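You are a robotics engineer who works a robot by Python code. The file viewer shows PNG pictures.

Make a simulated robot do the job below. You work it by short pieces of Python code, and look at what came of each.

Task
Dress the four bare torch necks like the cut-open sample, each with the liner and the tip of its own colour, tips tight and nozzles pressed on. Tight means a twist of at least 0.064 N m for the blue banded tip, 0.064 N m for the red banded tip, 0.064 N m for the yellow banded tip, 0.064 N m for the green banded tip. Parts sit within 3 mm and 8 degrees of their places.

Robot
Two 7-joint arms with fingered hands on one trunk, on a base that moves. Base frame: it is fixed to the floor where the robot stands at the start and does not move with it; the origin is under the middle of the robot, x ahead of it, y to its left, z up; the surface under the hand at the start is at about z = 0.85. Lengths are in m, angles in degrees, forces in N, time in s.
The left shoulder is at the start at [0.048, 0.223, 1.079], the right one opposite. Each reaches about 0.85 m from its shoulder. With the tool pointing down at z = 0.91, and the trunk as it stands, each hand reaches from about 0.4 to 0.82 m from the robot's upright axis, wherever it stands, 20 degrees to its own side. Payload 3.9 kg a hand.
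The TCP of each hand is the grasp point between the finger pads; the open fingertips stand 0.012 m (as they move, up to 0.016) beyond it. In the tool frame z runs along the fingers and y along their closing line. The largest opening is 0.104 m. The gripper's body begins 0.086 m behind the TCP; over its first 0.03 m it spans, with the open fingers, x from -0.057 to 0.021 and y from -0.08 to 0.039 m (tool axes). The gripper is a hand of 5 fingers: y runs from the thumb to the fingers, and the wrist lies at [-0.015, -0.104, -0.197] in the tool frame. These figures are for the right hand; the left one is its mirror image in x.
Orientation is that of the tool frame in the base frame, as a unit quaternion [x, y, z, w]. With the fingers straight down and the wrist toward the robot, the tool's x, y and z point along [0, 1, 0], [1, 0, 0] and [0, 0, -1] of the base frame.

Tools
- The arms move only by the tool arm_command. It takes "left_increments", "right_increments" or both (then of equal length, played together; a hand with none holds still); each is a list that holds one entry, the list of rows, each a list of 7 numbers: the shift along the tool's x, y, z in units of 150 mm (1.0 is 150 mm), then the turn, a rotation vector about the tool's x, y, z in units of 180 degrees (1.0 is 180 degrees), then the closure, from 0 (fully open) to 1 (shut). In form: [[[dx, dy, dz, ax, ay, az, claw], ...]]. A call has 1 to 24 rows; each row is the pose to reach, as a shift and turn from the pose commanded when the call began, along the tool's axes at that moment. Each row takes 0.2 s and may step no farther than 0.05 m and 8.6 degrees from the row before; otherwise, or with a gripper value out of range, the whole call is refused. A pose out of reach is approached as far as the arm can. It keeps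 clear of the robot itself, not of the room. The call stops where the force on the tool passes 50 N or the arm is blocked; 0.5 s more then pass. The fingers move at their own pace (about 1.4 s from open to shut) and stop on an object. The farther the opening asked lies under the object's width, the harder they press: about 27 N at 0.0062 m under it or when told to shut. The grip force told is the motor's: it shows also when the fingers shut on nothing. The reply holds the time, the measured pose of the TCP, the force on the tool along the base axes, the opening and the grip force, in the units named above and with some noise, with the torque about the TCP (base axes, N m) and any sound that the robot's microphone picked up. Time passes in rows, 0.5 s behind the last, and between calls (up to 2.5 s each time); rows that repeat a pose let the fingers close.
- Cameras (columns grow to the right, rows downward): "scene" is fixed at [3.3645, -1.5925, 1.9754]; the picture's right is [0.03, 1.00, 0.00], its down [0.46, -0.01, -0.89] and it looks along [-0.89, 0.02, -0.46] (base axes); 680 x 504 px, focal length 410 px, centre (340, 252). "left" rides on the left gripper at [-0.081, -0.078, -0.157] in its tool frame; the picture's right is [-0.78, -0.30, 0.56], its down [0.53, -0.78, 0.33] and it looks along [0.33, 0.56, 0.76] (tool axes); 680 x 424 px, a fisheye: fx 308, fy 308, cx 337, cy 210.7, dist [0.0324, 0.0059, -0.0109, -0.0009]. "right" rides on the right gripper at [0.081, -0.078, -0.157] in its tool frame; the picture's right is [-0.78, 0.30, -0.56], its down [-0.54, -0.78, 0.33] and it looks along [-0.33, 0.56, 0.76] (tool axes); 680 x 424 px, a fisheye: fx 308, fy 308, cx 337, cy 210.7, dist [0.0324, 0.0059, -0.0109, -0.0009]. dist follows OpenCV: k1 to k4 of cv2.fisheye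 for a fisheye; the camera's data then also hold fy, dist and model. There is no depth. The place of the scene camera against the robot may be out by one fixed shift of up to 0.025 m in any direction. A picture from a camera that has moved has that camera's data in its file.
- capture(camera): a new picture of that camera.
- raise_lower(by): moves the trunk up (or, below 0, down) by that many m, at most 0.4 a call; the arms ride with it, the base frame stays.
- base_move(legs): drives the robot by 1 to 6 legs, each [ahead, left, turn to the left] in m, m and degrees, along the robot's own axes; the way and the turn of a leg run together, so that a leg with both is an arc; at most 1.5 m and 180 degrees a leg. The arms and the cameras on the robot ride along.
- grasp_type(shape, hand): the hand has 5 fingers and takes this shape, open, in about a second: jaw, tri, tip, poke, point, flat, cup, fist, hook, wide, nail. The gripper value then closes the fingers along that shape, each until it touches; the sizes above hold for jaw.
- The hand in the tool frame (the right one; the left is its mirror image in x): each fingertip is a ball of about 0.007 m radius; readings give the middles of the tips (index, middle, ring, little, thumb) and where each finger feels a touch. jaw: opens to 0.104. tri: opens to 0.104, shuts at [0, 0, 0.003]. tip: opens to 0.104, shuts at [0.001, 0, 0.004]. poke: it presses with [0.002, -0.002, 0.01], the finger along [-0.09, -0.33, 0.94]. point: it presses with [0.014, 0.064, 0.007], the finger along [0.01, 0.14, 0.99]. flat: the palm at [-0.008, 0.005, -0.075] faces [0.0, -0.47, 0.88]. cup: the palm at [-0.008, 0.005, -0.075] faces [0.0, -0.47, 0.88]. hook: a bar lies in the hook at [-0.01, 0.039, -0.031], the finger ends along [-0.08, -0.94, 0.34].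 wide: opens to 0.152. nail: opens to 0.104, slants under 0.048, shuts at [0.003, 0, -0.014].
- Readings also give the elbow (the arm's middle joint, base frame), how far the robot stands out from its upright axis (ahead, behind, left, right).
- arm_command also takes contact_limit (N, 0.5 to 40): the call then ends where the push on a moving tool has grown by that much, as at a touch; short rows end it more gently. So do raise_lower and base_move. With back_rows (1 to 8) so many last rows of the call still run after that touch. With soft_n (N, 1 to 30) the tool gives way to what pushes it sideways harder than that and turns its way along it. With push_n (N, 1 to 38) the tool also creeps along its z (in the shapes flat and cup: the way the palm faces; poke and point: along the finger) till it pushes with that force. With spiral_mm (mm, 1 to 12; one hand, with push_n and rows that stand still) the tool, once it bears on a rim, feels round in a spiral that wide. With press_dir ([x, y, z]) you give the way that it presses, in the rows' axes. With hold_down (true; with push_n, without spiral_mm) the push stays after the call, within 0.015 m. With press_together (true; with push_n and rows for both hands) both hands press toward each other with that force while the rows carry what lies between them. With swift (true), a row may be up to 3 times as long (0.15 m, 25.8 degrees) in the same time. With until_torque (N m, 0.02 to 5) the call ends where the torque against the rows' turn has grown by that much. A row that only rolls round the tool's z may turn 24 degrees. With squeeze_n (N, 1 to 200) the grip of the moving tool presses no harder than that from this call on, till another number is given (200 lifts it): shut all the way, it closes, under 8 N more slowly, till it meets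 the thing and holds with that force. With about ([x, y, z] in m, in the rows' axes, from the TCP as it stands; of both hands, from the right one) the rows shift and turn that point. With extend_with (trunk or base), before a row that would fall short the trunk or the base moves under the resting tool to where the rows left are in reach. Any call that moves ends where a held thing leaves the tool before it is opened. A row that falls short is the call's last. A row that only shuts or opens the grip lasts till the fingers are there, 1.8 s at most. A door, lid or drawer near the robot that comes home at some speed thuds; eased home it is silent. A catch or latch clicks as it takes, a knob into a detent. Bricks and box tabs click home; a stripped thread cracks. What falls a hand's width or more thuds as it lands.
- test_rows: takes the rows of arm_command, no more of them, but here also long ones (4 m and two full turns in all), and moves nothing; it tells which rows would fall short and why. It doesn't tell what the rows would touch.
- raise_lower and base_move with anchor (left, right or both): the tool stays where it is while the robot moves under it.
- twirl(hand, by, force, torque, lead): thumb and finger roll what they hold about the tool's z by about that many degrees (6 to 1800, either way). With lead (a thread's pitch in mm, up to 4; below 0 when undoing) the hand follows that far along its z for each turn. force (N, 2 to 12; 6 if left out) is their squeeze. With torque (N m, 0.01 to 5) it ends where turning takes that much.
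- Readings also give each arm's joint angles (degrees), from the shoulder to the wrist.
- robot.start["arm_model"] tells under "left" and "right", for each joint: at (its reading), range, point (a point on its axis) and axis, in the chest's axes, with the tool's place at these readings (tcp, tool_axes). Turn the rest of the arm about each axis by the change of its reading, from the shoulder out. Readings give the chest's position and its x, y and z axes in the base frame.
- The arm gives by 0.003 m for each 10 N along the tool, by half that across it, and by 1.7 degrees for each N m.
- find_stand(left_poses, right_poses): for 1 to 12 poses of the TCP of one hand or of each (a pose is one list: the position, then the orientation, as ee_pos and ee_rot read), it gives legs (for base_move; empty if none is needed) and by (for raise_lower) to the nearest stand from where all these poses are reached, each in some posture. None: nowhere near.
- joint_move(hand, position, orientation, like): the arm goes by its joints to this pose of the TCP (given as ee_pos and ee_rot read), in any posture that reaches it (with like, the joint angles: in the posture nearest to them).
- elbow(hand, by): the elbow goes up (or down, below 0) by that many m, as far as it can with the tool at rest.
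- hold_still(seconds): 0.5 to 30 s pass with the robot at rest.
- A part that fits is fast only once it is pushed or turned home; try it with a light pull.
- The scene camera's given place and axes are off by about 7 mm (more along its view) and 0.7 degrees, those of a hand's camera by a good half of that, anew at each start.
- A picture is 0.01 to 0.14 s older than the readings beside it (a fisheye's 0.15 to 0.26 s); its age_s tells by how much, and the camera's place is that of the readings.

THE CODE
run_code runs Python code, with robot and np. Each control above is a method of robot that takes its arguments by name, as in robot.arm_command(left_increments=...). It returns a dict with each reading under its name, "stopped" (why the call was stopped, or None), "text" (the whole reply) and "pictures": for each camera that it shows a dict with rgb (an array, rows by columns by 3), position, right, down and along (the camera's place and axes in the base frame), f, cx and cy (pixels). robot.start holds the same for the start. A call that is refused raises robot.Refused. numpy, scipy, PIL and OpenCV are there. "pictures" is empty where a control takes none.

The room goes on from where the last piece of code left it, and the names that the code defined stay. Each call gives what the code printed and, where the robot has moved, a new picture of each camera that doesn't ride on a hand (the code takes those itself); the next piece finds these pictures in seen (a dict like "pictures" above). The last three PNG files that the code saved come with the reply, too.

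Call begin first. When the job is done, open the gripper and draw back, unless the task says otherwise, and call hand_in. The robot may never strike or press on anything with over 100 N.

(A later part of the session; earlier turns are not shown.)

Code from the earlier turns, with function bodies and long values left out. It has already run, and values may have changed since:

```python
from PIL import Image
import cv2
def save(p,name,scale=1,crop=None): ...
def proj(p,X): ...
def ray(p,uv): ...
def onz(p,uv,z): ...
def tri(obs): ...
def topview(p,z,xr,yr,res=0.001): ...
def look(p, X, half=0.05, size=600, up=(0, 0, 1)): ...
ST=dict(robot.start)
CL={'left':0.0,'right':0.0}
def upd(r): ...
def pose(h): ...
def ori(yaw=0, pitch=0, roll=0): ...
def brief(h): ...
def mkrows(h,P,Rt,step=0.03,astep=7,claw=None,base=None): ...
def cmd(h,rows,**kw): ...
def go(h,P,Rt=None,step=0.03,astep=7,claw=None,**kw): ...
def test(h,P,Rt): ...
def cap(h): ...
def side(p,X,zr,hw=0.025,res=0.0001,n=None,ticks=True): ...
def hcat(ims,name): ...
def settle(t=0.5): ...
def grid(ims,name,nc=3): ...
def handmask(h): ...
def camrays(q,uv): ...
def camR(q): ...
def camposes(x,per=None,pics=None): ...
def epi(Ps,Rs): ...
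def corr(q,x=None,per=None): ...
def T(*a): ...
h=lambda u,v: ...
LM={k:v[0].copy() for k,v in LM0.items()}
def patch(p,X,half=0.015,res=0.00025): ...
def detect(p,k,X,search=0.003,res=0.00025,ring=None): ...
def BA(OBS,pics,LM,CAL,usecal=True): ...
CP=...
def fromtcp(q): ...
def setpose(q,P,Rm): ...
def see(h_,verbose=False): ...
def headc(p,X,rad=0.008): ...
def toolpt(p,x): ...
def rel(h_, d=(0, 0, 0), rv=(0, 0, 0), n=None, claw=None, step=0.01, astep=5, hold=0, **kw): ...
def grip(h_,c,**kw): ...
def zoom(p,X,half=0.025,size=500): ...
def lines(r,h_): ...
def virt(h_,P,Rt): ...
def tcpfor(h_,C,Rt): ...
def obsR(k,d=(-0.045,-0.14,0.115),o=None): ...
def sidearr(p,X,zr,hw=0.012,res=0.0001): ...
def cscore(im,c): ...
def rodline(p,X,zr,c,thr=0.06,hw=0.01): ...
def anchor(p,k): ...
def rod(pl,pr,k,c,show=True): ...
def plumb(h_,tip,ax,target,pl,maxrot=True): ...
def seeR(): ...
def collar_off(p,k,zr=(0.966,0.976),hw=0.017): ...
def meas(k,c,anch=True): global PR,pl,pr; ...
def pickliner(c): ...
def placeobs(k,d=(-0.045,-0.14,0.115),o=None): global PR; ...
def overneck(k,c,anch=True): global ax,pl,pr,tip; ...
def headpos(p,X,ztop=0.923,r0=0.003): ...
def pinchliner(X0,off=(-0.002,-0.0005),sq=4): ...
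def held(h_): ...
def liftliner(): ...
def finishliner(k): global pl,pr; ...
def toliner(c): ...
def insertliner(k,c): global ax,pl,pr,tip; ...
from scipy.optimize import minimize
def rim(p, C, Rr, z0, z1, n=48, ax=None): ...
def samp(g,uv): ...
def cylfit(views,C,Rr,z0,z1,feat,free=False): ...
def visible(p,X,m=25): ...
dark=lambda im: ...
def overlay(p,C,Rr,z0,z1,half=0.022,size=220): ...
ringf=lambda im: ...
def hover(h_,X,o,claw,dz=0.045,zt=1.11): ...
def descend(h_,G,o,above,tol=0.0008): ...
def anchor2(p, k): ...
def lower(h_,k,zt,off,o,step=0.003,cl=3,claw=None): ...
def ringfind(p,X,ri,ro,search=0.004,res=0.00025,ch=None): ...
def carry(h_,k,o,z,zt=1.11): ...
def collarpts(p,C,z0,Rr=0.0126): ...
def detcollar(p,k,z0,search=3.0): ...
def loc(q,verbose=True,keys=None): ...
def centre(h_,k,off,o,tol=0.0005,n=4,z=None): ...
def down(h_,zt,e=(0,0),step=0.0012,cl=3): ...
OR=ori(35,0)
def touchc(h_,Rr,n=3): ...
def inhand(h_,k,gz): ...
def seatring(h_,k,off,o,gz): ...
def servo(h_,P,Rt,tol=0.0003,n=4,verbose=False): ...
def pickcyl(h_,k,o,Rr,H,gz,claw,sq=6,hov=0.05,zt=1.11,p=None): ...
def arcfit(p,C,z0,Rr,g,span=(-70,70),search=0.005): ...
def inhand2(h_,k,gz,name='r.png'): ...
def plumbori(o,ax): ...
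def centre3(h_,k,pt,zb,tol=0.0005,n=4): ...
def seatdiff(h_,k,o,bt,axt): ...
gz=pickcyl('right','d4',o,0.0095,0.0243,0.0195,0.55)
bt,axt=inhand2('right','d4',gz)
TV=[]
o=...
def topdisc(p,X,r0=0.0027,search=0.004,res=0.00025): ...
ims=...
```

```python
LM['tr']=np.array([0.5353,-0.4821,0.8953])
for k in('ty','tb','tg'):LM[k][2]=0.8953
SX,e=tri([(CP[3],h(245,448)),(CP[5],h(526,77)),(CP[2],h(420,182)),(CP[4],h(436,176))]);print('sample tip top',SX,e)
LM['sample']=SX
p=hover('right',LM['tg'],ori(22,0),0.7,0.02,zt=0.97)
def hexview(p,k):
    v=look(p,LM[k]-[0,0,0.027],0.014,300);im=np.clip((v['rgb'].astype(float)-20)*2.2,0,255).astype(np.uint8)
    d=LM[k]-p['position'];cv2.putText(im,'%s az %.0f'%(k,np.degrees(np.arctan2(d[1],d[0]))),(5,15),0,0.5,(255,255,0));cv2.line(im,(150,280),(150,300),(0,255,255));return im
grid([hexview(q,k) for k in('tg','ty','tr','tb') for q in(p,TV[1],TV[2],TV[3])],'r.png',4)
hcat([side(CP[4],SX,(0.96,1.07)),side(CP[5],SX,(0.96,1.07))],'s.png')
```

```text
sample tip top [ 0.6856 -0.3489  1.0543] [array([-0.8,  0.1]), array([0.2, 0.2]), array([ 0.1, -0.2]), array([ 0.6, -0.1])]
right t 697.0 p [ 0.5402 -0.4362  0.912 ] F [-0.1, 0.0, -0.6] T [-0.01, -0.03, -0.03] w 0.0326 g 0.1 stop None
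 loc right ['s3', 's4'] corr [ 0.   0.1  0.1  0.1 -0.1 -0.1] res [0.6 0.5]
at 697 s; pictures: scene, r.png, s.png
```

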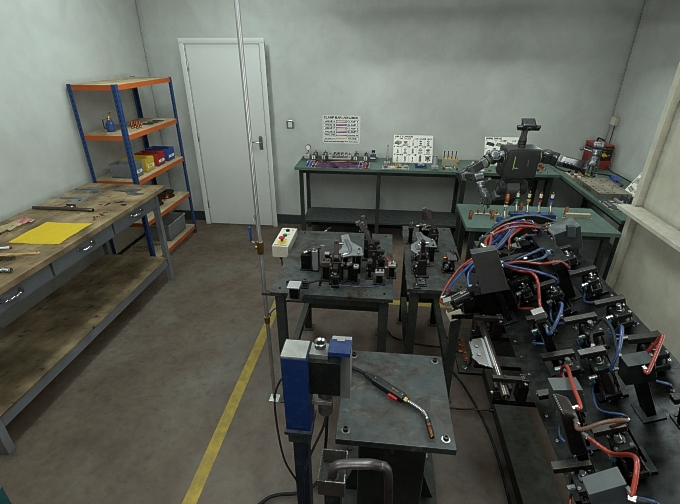

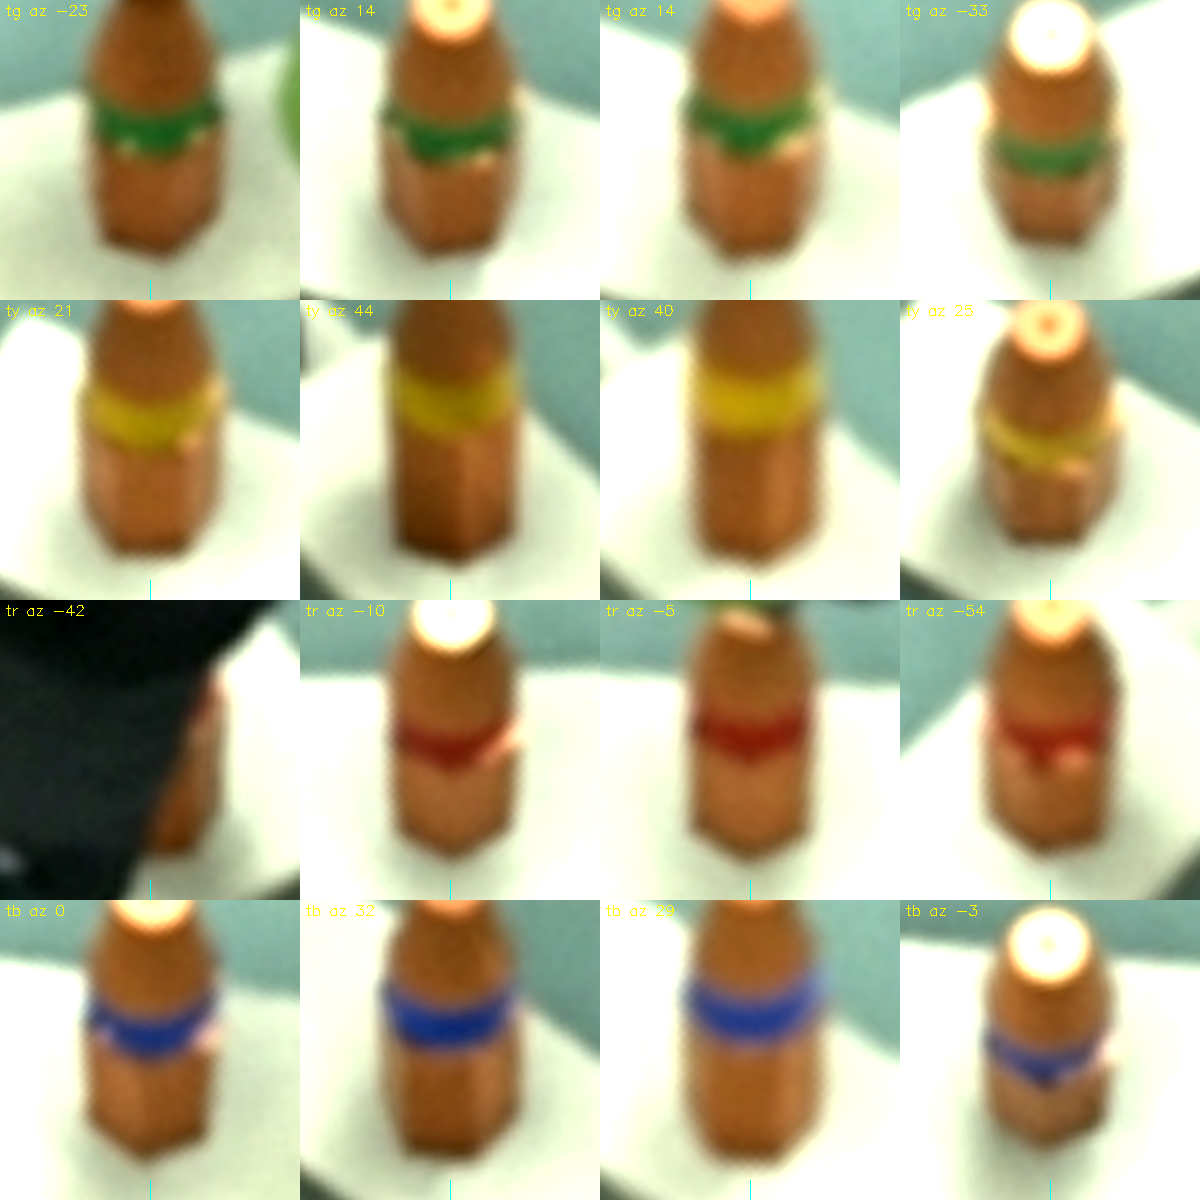

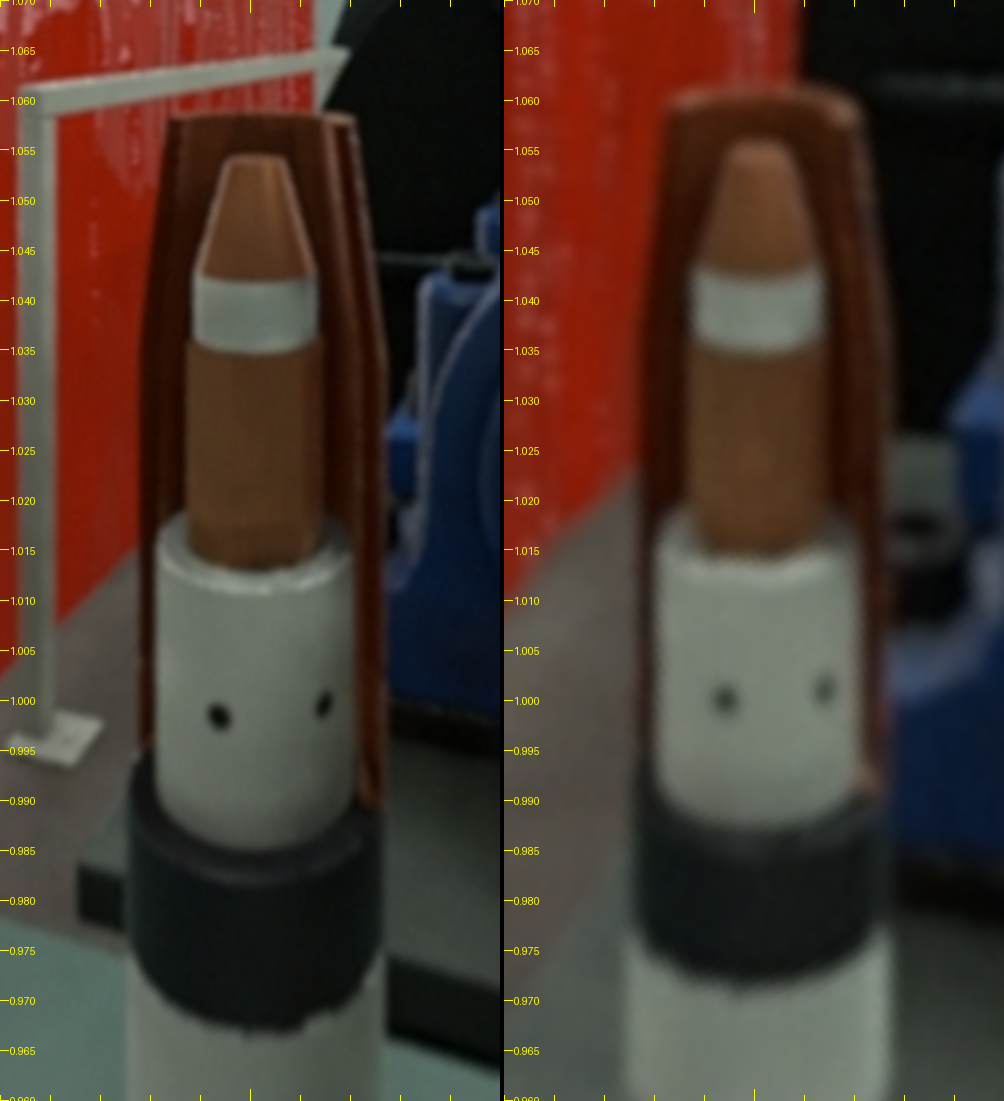

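```python
OT=ori(22,0);TB=0.8573
def picktip(k,p=None):
    if p is None: p=hover('right',LM[k],OT,0.7,0.022)
    Y,sc=topdisc(p,LM[k]);print('top seen off',np.round((Y-LM[k])*1000,2))
    G=np.r_[LM[k][:2],0.8738]-OT.apply([0.0003,-0.001,0])
    p=descend('right',G,OT,0.035,tol=0.0006);ims=[zoom(p,LM[k]-[0,0,0.02],0.028,400)]
    Y,sc=topdisc(p,LM[k]);print('top in tool',np.round(p['T'][1].inv().apply(Y-p['T'][0])*1000,2))
    grip('right',1.0,squeeze_n=6);r=grip('right',1.0);print('w',r['right_width'],r['right_finger_force'],r.get('right_touch'),r.get('right_mean force'),r['right_fingertips'][::4])
    p=see('right');ims.append(zoom(p,LM[k]-[0,0,0.02],0.028,400));hcat(ims,'l.png');gz=p['T'][0][2]-TB
    if not held('right'): raise Exception('no grip')
    for dz,st in((0.005,0.0015),(0.025,0.003),(0.02,0.01)):
        r=rel('right',(0,0,dz),step=st,hold=2);print(r['right_width'],r['right_finger_force'],r.get('right_touch'),r['right_mean force'],r['stopped'])
        if not held('right'): raise Exception('lost')
    p=see('right');ims.append(zoom(p,p['T'][0]-[0,0,0.01],0.035,400));hcat(ims,'l.png');return gz
gz=picktip('tg',p);print(gz)
```

```text
top seen off [-3.5 -2.   0. ]
 servo 2 [ 0.25 -0.3  -0.98] [ 0.06  0.22 -0.01]
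 servo 2 [ 0.58 -0.66 -0.18] [ 0.04 -0.37  0.01]
top in tool [ -2.45   2.67 -21.34]
w 0.0095 5.9 [[0.0014, 0.0062, 0.0038], None, None, None, [0.0004, -0.0058, 0.0033]] [0.06, -0.06, 0.2] [[0.0015, 0.0111, 0.0035], [0.0001, -0.0128, 0.0036]]
0.0095 5.9 [[0.001, 0.006, 0.0042], None, None, None, [0.0007, -0.0059, 0.0025]] [-0.4, 0.05, -0.4] None
0.009 6.1 [[0.0014, 0.006, 0.0036], None, None, None, [-0.0004, -0.0059, 0.0034]] [0.1, -0.51, -0.17] None
0.009 5.8 [[0.0013, 0.0062, 0.0037], None, None, None, [-0.0005, -0.006, 0.003]] [-0.24, 0.19, -0.09] None
0.016252719095463553
at 710 s; pictures: scene, l.png
```

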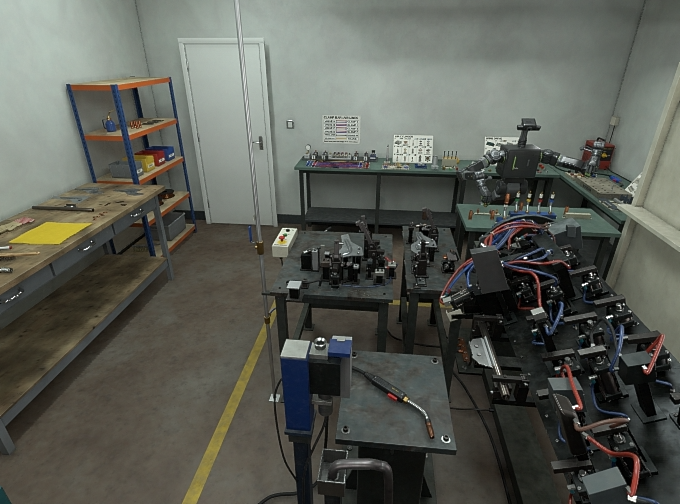

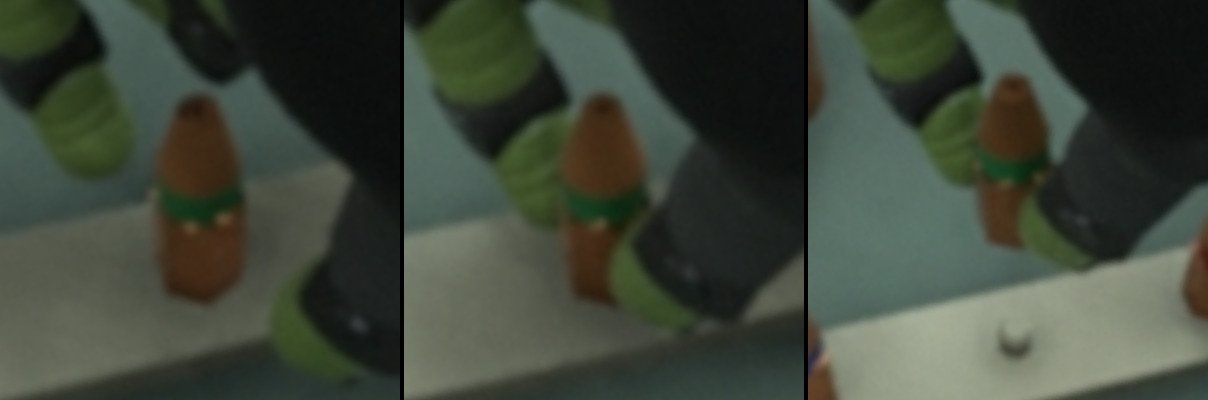

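```python
grip('left',0.85)
p=carry('right','ng',OT,1.046+gz)
def placeobsL(k,d=(-0.035,0.145,0.115),o=None,via=True):
    global PL
    o=ori(-45,40) if o is None else o;P=tcpfor('left',LM[k]+np.array(d),o);print(P,test('left',P,o)[:200].split('\n')[0])
    if via: go('left',P+[0,0.03,0.06],o)
    go('left',P,o,step=0.015);settle();brief('left');print('elbow',ST['left_elbow']);PL=see('left',True)
placeobsL('ng')
pr=see('right',True);save(PL,'l.png',2)
hcat([side(PL,LM['ng'],(0.99,1.10),res=0.00012),side(pr,LM['ng'],(0.99,1.10),res=0.00012)],'s.png');print(pr['T'][0]-LM['ng'])
```

```text
servo 2 [-1.37  0.24  0.78] [0.11 0.04 0.01]
[ 0.7033 -0.1226  1.0655] every row is in reach
left t 727.3 p [ 0.7043 -0.1235  1.0657] F [-0.5, 0.0, 0.2] T [0.03, 0.01, -0.02] w 0.0161 g 0.1 stop None
elbow [0.3327, 0.1995, 1.0511]
 loc left ['z3', 'z4', 's4', 'cy', 'cg'] corr [-0.4 -0.   0.5 -0.1  0.3  0.2] res [0.  0.1 0.3 0.4 0.8]
 loc right ['z1', 'z2', 'z3', 's1', 's3', 'cb', 'cr', 'cy', 'cg'] corr [ 0.1  0.4 -0.3  0.9  0.5  0.2] res [0.3 0.3 0.2 0.4 0.7 0.5 0.2 0.4 0.1]
[ 0.0009 -0.0017  0.0358]
at 727 s; pictures: scene, l.png, s.png
```

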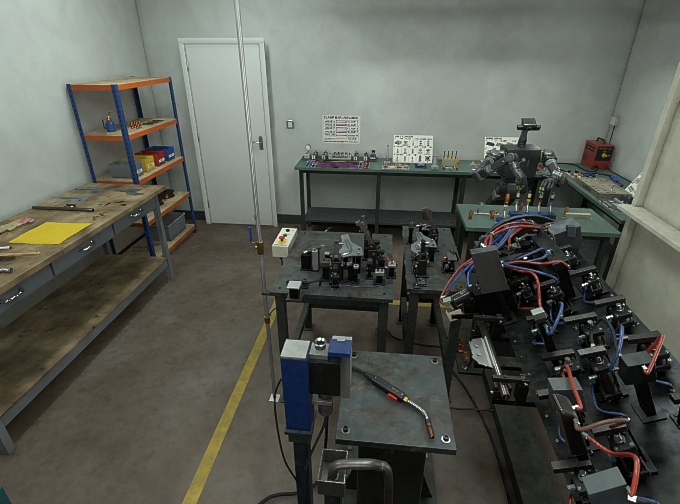

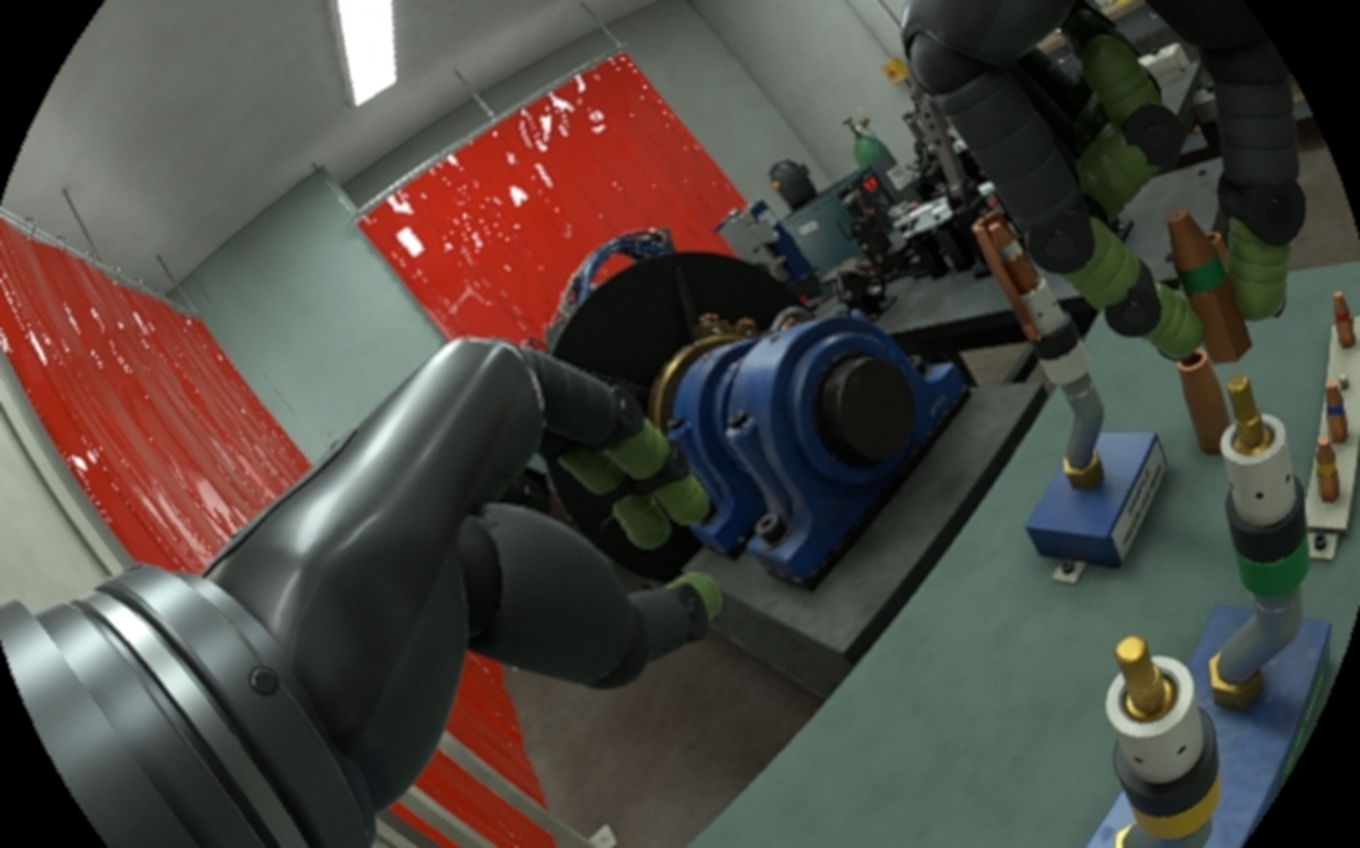

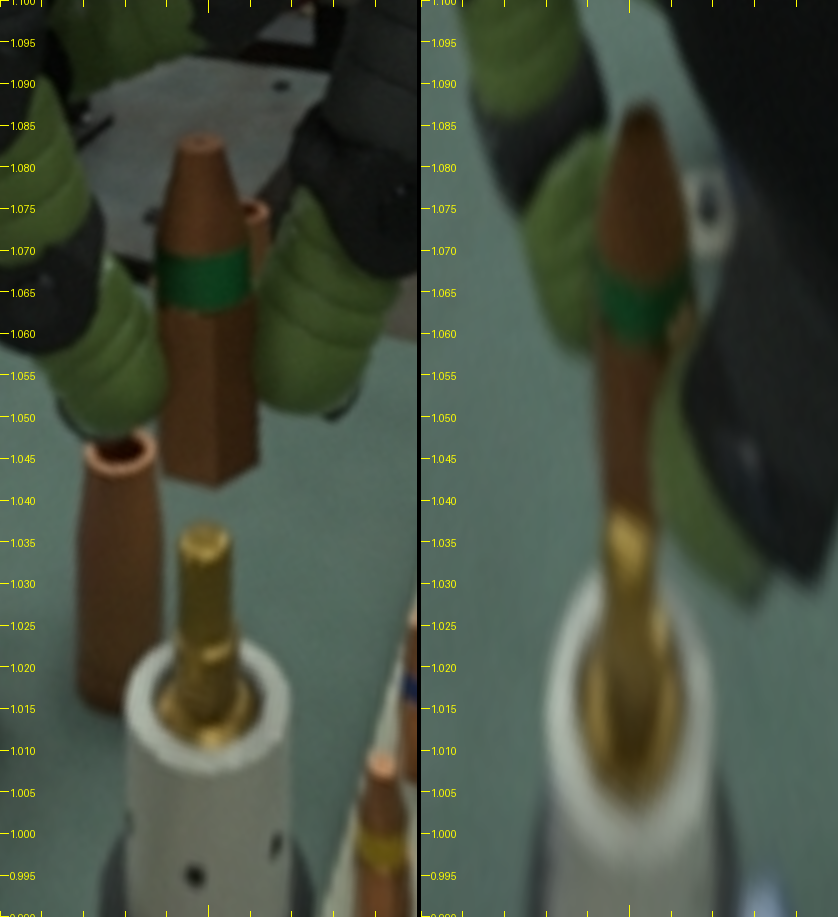

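```python
def tipmodel(p,B,ax,phi):
    # outline points of a tip with foot centre B, axis ax, flat normal azimuth phi
    ax=ax/np.linalg.norm(ax);e1=np.array([np.cos(phi),np.sin(phi),0]);e1-=ax*(e1@ax);e1/=np.linalg.norm(e1);e2=np.cross(ax,e1)
    v=B+0.025*ax-p['position'];s=np.cross(v,ax);s/=np.linalg.norm(s);f=np.cross(ax,s);pts=[];nr=[];tag=[]
    hv=[0.00693*(np.cos(a)*e1+np.sin(a)*e2) for a in np.radians(np.arange(30,390,60))]
    for sg in(-1,1):
        for z in np.linspace(0.0275,0.0365,8): pts.append(B+z*ax+sg*s*(0.006-(z-0.026)/0.012*0.0032));nr.append(sg*s);tag.append(('c',sg))
        hx=max(hv,key=lambda q:sg*(q@s))
        for z in np.linspace(0.001,0.017,10): pts.append(B+z*ax+hx);nr.append(sg*s);tag.append(('h',sg))
    for i in range(6):
        a,b=hv[i],hv[(i+1)%6];n=(a+b)/np.linalg.norm(a+b)
        if n@f<-0.3:
            for t in(.2,.4,.6,.8): pts.append(B+a+(b-a)*t);nr.append(n*0.5-ax);tag.append(('b',np.sign(n@s)))
    for a in np.radians([-50,-25,0,25,50]):
        d=np.cos(a)*f+np.sin(a)*s;pts.append(B+0.038*ax+0.0028*d);nr.append(d+ax);tag.append(('t',0))
    return np.array(pts),np.array(nr),tag
def tipfit(views,B0,ax0,phi,show='s.png',hide=None):
    gs=[]
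    for p in views:
        im=cv2.GaussianBlur(p['rgb'],(0,0),0.5).astype(float);gs.append(np.clip((im[...,0]-im[...,1])/(im.sum(2)+20),-0.03,0.13))
    def unpack(x): return B0+x[:3]*1e-3-np.r_[np.radians(x[3:5]),0]*0.02,ax0+np.r_[np.radians(x[3:5]),0]
    def f(x,w):
        B,ax=unpack(x);t=0
        for p,g in zip(views,gs):
            P,Nn,tag=tipmodel(p,B,ax,phi);u=proj(p,P);d=proj(p,P+Nn*0.0005)-u;d/=np.linalg.norm(d,axis=1)[:,None]
            m=np.array([not(p['hand']=='right' and ((a=='h' and b>0) or (a=='b' and b>0))) for a,b in tag])
            t+=(np.clip(samp(g,u-w*d)-samp(g,u+w*d),0,1)*m).sum()
        return -t
    x=np.zeros(5)
    for w,st in((3,1.0),(1.5,0.5),(1.0,0.3)):
        x=minimize(f,x,args=(w,),method='Nelder-Mead',options=dict(initial_simplex=np.vstack([x,x+st*np.diag([1,1,1,2,2])]),xatol=0.02,fatol=1e-3)).x
    B,ax=unpack(x);ax/=np.linalg.norm(ax);ims=[]
    for p in views:
        v=look(p,B+ax*0.008,0.035,560);o_=v['rgb'].copy()
        for u in proj(v,tipmodel(p,B,ax,phi)[0]): cv2.circle(o_,(int(round(u[0])),int(round(u[1]))),1,(255,255,0),-1)
        ims.append(o_)
    if show: hcat(ims,show)
    return B,ax
def headlat(p,k):
    im,ss,zs,O,r=sidearr(p,LM[k],(1.0265,1.0305),0.006);s=np.clip(((im[...,0]-im[...,2])/(im.sum(2)+10)-0.03)/0.2,0,1)
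    return (s*ss).sum()/s.sum(),r
T0,Rt=pr['T']
B,ax=tipfit([PL,pr],T0-[0,0,gz],np.array([0,0,1.]),np.radians(22))
print('foot-neck',(B-LM['ng'])*1000,'lean',np.degrees(ax[:2]));bt=Rt.inv().apply(B-T0);axt=Rt.inv().apply(ax);print(bt*1000,axt,headlat(PL,'ng'))
```

```text
foot-neck [ 1.8674 -4.3677 18.675 ] lean [-1.0079  4.2777]
[-2.9654 -0.1558 17.0966] [ 0.0828  0.0163 -0.9964] (np.float64(-0.0006430434135388829), array([-0.9725, -0.2331,  0.    ]))
at 727 s; pictures: s.png
```

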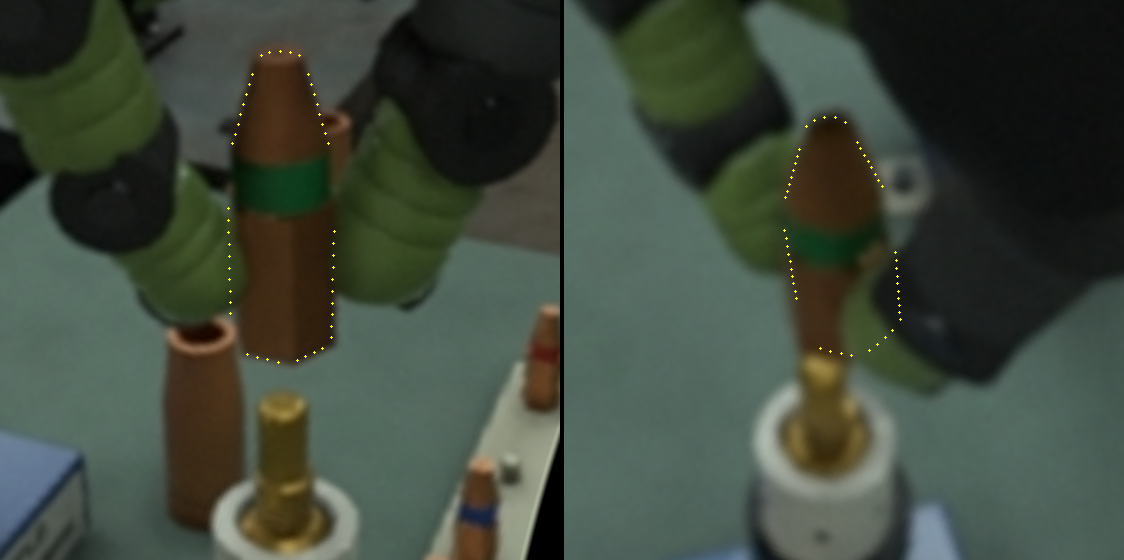

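```python
import inspect
HEXR=0.0064
def tipmodel(p,B,ax,phi):
    ax=ax/np.linalg.norm(ax);e1=np.array([np.cos(phi),np.sin(phi),0]);e1-=ax*(e1@ax);e1/=np.linalg.norm(e1);e2=np.cross(ax,e1)
    v=B+0.025*ax-p['position'];s=np.cross(v,ax);s/=np.linalg.norm(s);f=np.cross(ax,s);pts=[];nr=[];tag=[]
    hv=[HEXR*(np.cos(a)*e1+np.sin(a)*e2) for a in np.radians(np.arange(30,390,60))]
    for sg in(-1,1):
        for z in np.linspace(0.0275,0.0365,8): pts.append(B+z*ax+sg*s*(0.0059-(z-0.026)/0.012*0.0031));nr.append(sg*s);tag.append(('c',sg))
        hx=max(hv,key=lambda q:sg*(q@s))
        for z in np.linspace(0.001,0.017,10): pts.append(B+z*ax+hx);nr.append(sg*s);tag.append(('h',sg))
    for i in range(6):
        a,b=hv[i],hv[(i+1)%6];n=(a+b)/np.linalg.norm(a+b)
        if n@f<-0.3:
            for t in(.2,.4,.6,.8): pts.append(B+a+(b-a)*t);nr.append(n*0.5-ax);tag.append(('b',np.sign(n@s)))
    for a in np.radians([-50,-25,0,25,50]):
        d=np.cos(a)*f+np.sin(a)*s;pts.append(B+0.038*ax+0.0028*d);nr.append(d+ax);tag.append(('t',0))
    return np.array(pts),np.array(nr),tag
def seeL():
    q=robot.capture(camera='left')['pictures']['left'];o=dict(PL);o['rgb']=q['rgb'];return o
rel('right',(0,0.002,0.012),hold=2)
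res_=[];ims=[]
for yaw in(0,-45,45):
    if yaw: rel('right',(0,0,0),(0,0,yaw),hold=2)
    pr=see('right');pl=seeL();T0,Rt=pr['T'];yv=Rt.apply([0,1,0])
    B,ax=tipfit([pl,pr],T0-[0,0,gz],np.array([0,0,1.]),np.arctan2(yv[1],yv[0]),show='s.png');ims.append(Image.open('s.png').copy())
    print(np.round(Rt.inv().apply(B-T0)*1000,2),np.round(np.degrees(Rt.inv().apply(ax)[:2]),2),'base lean',np.degrees(ax[:2]))
grid(ims[:2],'s.png',1)
```

```text
[-2.4  -1.34 16.74] [4.29 2.87] base lean [1.0247 4.7227]
[-1.88  1.01 18.41] [2.61 0.01] base lean [0.7648 2.5586]
[-2.01 -1.23 17.26] [3.08 2.79] base lean [1.0864 3.6189]
at 733 s; pictures: scene, s.png
```

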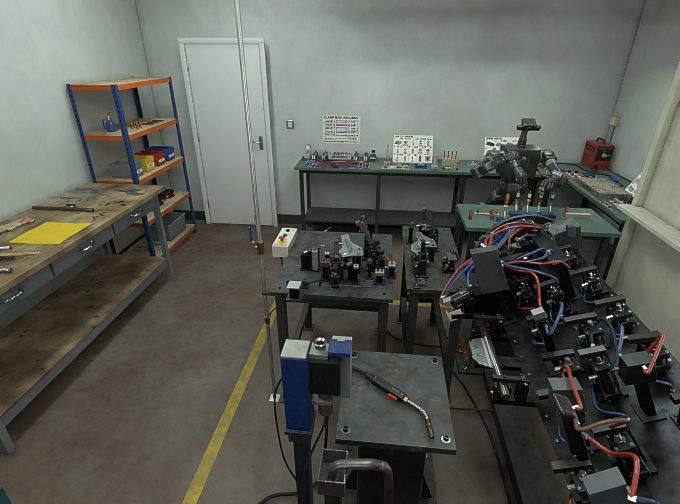

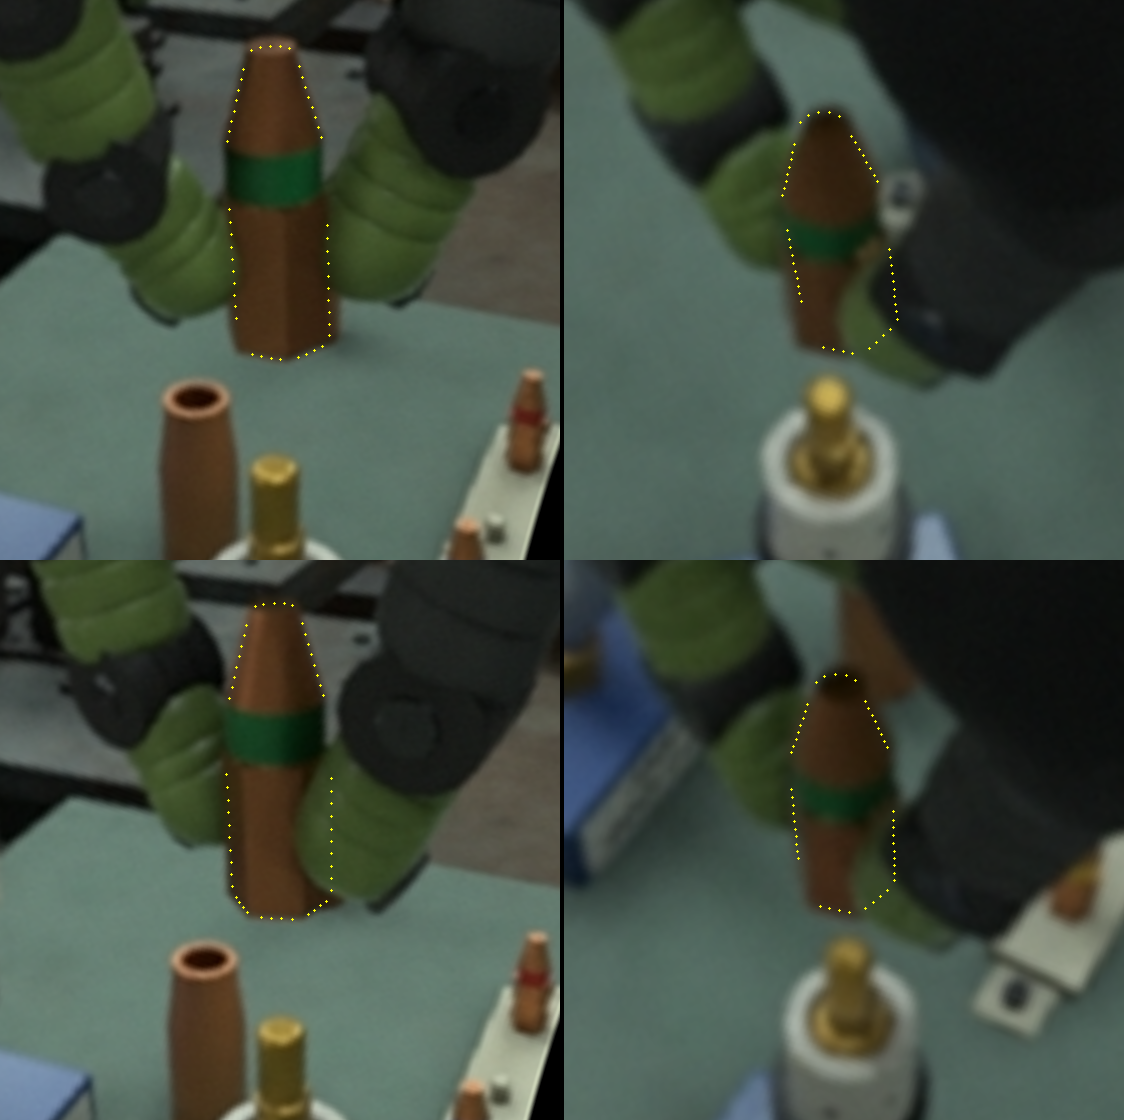

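```python
HEXR=0.00693
def tipmodel(p,B,ax,phi):
    ax=ax/np.linalg.norm(ax);e1=np.array([np.cos(phi),np.sin(phi),0]);e1-=ax*(e1@ax);e1/=np.linalg.norm(e1);e2=np.cross(ax,e1)
    v=B+0.025*ax-p['position'];s=np.cross(v,ax);s/=np.linalg.norm(s);f=np.cross(ax,s);pts=[];nr=[];tag=[]
    hv=[HEXR*(np.cos(a)*e1+np.sin(a)*e2) for a in np.radians(np.arange(30,390,60))]
    for sg in(-1,1):
        for z in np.linspace(0.0275,0.0365,8): pts.append(B+z*ax+sg*s*(0.006-(z-0.026)/0.012*0.0031));nr.append(sg*s);tag.append(('c',sg))
        hx=max(hv,key=lambda q:sg*(q@s))
        for z in np.linspace(0.0005,0.005 if p['hand']=='left' else 0.009,8): pts.append(B+z*ax+hx);nr.append(sg*s);tag.append(('h',sg))
    for i in range(6):
        a,b=hv[i],hv[(i+1)%6];n=(a+b)/np.linalg.norm(a+b)
        if n@f<-0.3:
            for t in(.2,.4,.6,.8):
                q=a+(b-a)*t;pts.append(B+q);nr.append(n*0.5-ax);tag.append(('b',np.sign(q@s+0.001)))
    if p['hand']=='left':
      for a in np.radians([-50,-25,0,25,50]):
        d=np.cos(a)*f+np.sin(a)*s;pts.append(B+0.0385*ax+0.0028*d);nr.append(d+ax);tag.append(('t',0))
    return np.array(pts),np.array(nr),tag
def tipmeas(show='s.png',B0=None,ax0=None):
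    global pl,pr
    pr=see('right');pl=see('left');T0,Rt=pr['T'];yv=Rt.apply([0,1,0])
    B,ax=tipfit([pl,pr],T0+Rt.apply([0,0,gz] if B0 is None else B0),Rt.apply([0,0,-1.] if ax0 is None else ax0),np.arctan2(yv[1],yv[0]),show=show)
    bt,axt=Rt.inv().apply(B-T0),Rt.inv().apply(ax)
    print('foot in tool',np.round(bt*1000,2),'lean in tool',np.round(np.degrees(axt[:2]),2),'base lean',np.round(np.degrees(ax[:2]),2));return B,ax,bt,axt
ims=[];R_=[]
for yaw in(0,-45,45):
    if yaw: rel('right',(0,0,0),(0,0,yaw),hold=2)
    R_.append(tipmeas());ims.append(Image.open('s.png').copy())
grid(ims[:2],'s.png',1)
```

```text
foot in tool [-2.32 -1.45 16.76] lean in tool [4.14 2.93] base lean [0.83 4.67]
foot in tool [-1.98 -0.15 15.85] lean in tool [ 5.3  -0.44] base lean [1.36 5.45]
foot in tool [-2.21 -1.44 16.42] lean in tool [4.06 2.88] base lean [0.67 4.54]
at 738 s; pictures: scene, s.png
```

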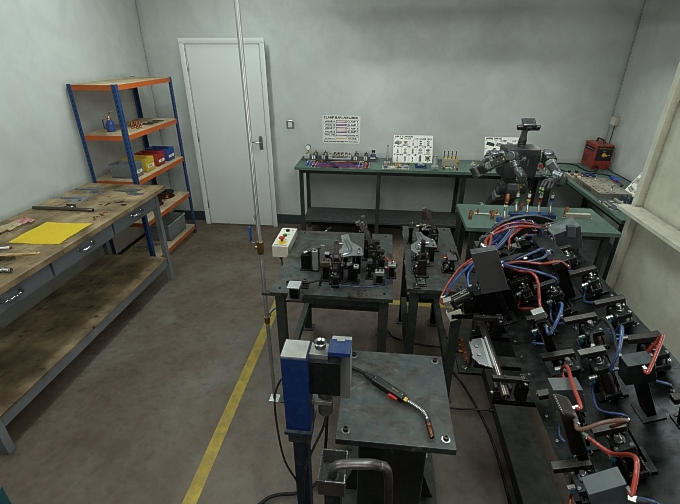

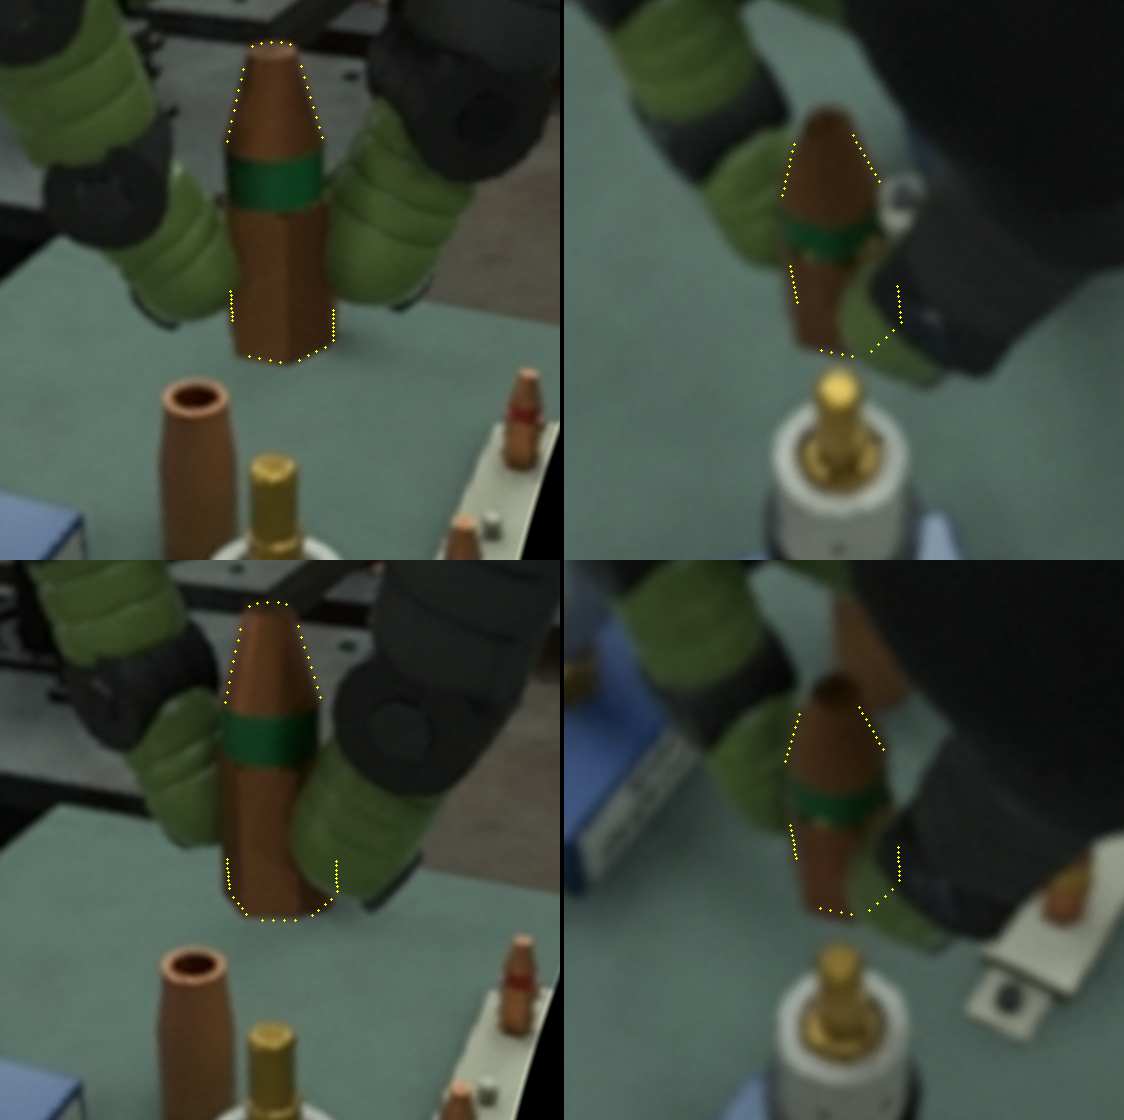

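```python
def tipmodel(p,B,ax,phi):
    ax=ax/np.linalg.norm(ax);e1=np.array([np.cos(phi),np.sin(phi),0]);e1-=ax*(e1@ax);e1/=np.linalg.norm(e1);e2=np.cross(ax,e1)
    v=B+0.025*ax-p['position'];s=np.cross(v,ax);s/=np.linalg.norm(s);f=np.cross(ax,s);pts=[];nr=[];tag=[]
    hv=[HEXR*(np.cos(a)*e1+np.sin(a)*e2) for a in np.radians(np.arange(30,390,60))];own=p['hand']=='right'
    for sg in(-1,1):
        for z in np.linspace(0.0275,0.0365,8): pts.append(B+z*ax+sg*s*(0.006-(z-0.026)/0.012*0.0031));nr.append(sg*s);tag.append(('c',sg))
        hx=max(hv,key=lambda q:sg*(q@s))
        for z in np.linspace(0.0005,0.005,4 if own else 8): pts.append(B+z*ax+hx);nr.append(sg*s);tag.append(('h',sg))
    for i in range(6):
        a,b=hv[i],hv[(i+1)%6];n=(a+b)/np.linalg.norm(a+b)
        if n@f<-0.1:
            e=b-a;m=np.cross(e,v);m/=np.linalg.norm(m);m*=np.sign(m@(n-ax))
            for t in np.linspace(.1,.9,8 if own else 4):
                q=a+e*t;pts.append(B+q);nr.append(m);tag.append(('b',np.sign(q@s+0.001)))
    if not own:
      for a in np.radians([-50,-25,0,25,50]):
        d=np.cos(a)*f+np.sin(a)*s;pts.append(B+0.0385*ax+0.0028*d);nr.append(d+ax);tag.append(('t',0))
    return np.array(pts),np.array(nr),tag
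def tipfit(views,B0,ax0,phi,show='s.png'):
    gs=[]
    for p in views:
        im=cv2.GaussianBlur(p['rgb'],(0,0),0.5).astype(float);gs.append((im[...,0]-im[...,1])/(im.sum(2).mean()+0*im.sum(2)))
    def unpack(x): return B0+x[:3]*1e-3-np.r_[np.radians(x[3:5]),0]*0.02,ax0+np.r_[np.radians(x[3:5]),0]
    def f(x,w):
        B,ax=unpack(x);t=0
        for p,g in zip(views,gs):
            P,Nn,tag=tipmodel(p,B,ax,phi);u=proj(p,P);d=proj(p,P+Nn*0.0005)-u;d/=np.linalg.norm(d,axis=1)[:,None]
            m=np.array([not(p['hand']=='right' and a in'hb' and b>0) for a,b in tag])
            t+=(np.sqrt(np.clip(samp(g,u-w*d)-samp(g,u+w*d),0,1)+0.02)*m).sum()
        return -t
    x=np.zeros(5)
    for w,st in((3,1.0),(1.5,0.5),(1.0,0.3)):
        x=minimize(f,x,args=(w,),method='Nelder-Mead',options=dict(initial_simplex=np.vstack([x,x+st*np.diag([1,1,1,2,2])]),xatol=0.02,fatol=1e-3)).x
    B,ax=unpack(x);ax/=np.linalg.norm(ax);ims=[]
    for p in views:
        v=look(p,B+ax*0.008,0.035,560);o_=v['rgb'].copy()
        for u in proj(v,tipmodel(p,B,ax,phi)[0]): cv2.circle(o_,(int(round(u[0])),int(round(u[1]))),1,(255,255,0),-1)
        ims.append(o_)
    if show: hcat(ims,show)
    return B,ax
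B,ax,bt,axt=tipmeas()
```

```text
foot in tool [-0.95 -1.32 16.29] lean in tool [1.59 2.51] base lean [1.24 2.12]
at 738 s; pictures: s.png
```

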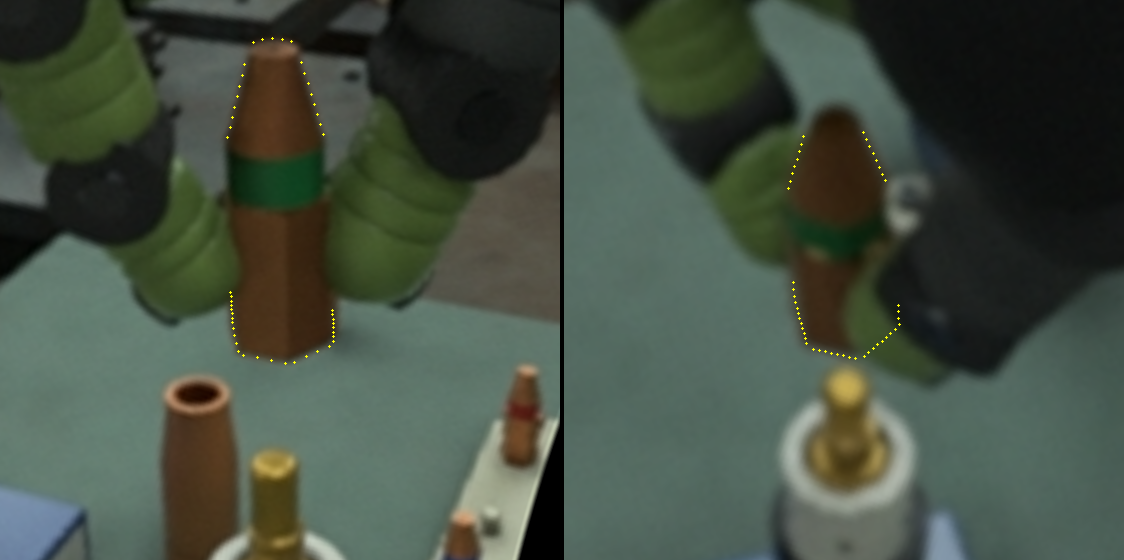

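```python
def aimtip(k,bt,axt):
    global pl,pr,HOFF
    pl=see('left');pr=see('right')
    a,ra=headlat(pl,k);b,rb=headlat(pr,k);HOFF=np.r_[np.linalg.solve([ra[:2],rb[:2]],[a,b]),0];HOFF=np.clip(HOFF,-0.0007,0.0007);print('head off',HOFF*1000)
    o2=plumbori(OT,axt);G=np.r_[LM[k][:2],1.046]-o2.apply(bt)
    rel('right',G-pr['T'][0],np.degrees((o2*pr['T'][1].inv()).as_rotvec()),hold=2,step=0.004,astep=2)
    B,ax,bt2,axt2=tipmeas(None,bt,axt);bt=(bt+bt2)/2;axt=(axt+axt2)/2
    for i in range(6):
        Bo=toolpt(pr,bt)
        e=np.r_[LM[k][:2],1.0385]+HOFF*0.7-Bo;print('  aim',np.round(e*1000,2))
        if (np.linalg.norm(e[:2])<0.0004 and abs(e[2])<0.0012) or i==5: break
        rel('right',e*[0.65,0.65,1],hold=2,step=0.002);pr=see('right')
    pl=see('left');hcat([side(pl,LM[k],(1.01,1.085),res=0.0001,hw=0.02),side(pr,LM[k],(1.01,1.085),res=0.0001,hw=0.02)],'s.png');return bt,axt
bt,axt=aimtip('ng',bt,axt)
```

```text
head off [ 0.7    -0.4683  0.    ]
foot in tool [-0.99 -0.96 16.33] lean in tool [1.63 1.88] base lean [-0.63 -0.19]
  aim [-0.54  0.45 -9.51]
  aim [ 0.56 -0.21  0.84]
  aim [ 0.02 -1.14  1.26]
  aim [-0.14  0.23 -1.81]
  aim [-0.55  0.15 -0.25]
  aim [0.06 0.52 1.36]
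at 744 s; pictures: scene, s.png
```

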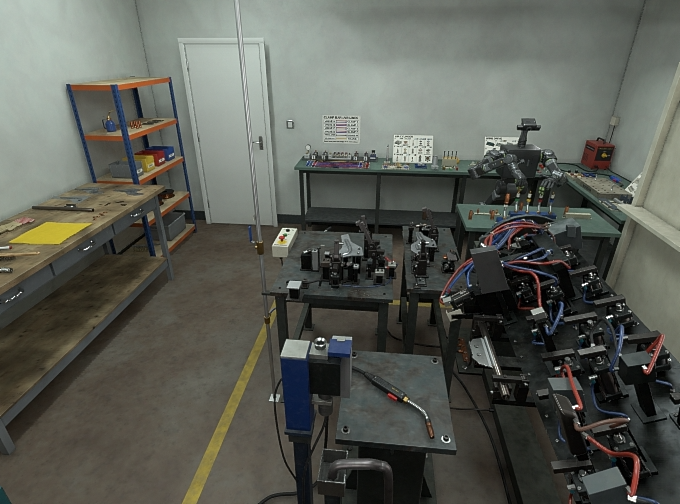

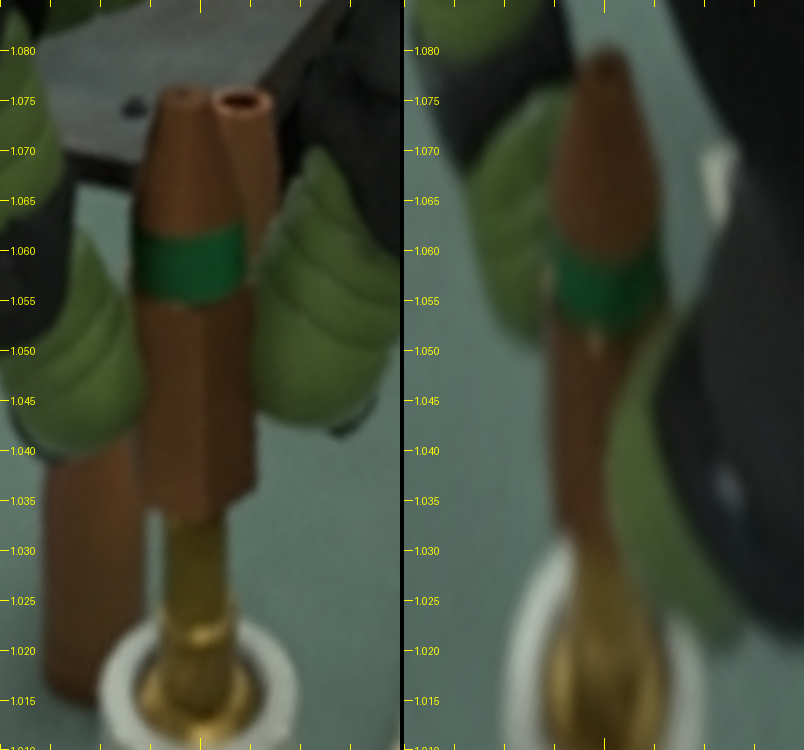

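```python
r=down('right',1.021+bt[2],step=0.0008,cl=2.5);lines(r,'right')
pr=see('right');pl=see('left');print('foot',toolpt(pr,bt)-LM['ng'])
hcat([side(pl,LM['ng'],(1.0,1.075),res=0.0001,hw=0.02),side(pr,LM['ng'],(1.0,1.075),res=0.0001,hw=0.02)],'s.png')
```

```text
down z 1.038 F [-0.94, 0.33, 2.04] [-0.2, 1.1, 1.7] None
time: 748.7
right_ee_pos: [0.5621, -0.2159, 1.038]
right_ee_rot: [0.555, 0.832, 0.026, 0.001]
right_ft_force: [-0.2, 1.1, 1.7]
right_mean force: [-0.94, 0.33, 2.04]
right_wrist_torque: [0.01, 0.02, 0.01]
right_width: 0.007
right_finger_force: 6.0
right_shape: tip
right_fingertips: [[0.0015, 0.0111, 0.0035], [-0.0084, -0.0022, -0.0589], [-0.025, -0.0044, -0.0649], [-0.0364, -0.0053, -0.0711], [0.0003, -0.011, 0.0026]]
right_touch: [[0.0004, 0.0062, 0.0042], -, -, -, [-0.0003, -0.0054, 0.0028]]
right_joint angles: [74.1, 45.5, -48.3, 96.7, 66.4, -80.8, 19.2]
right_elbow: [0.2596, -0.4488, 1.0899]
right joints allow a turn about the tool's z of: [160.0, -100.0]
foot [ 0.0001 -0.0006 -0.0025]
at 749 s; pictures: scene, s.png
```

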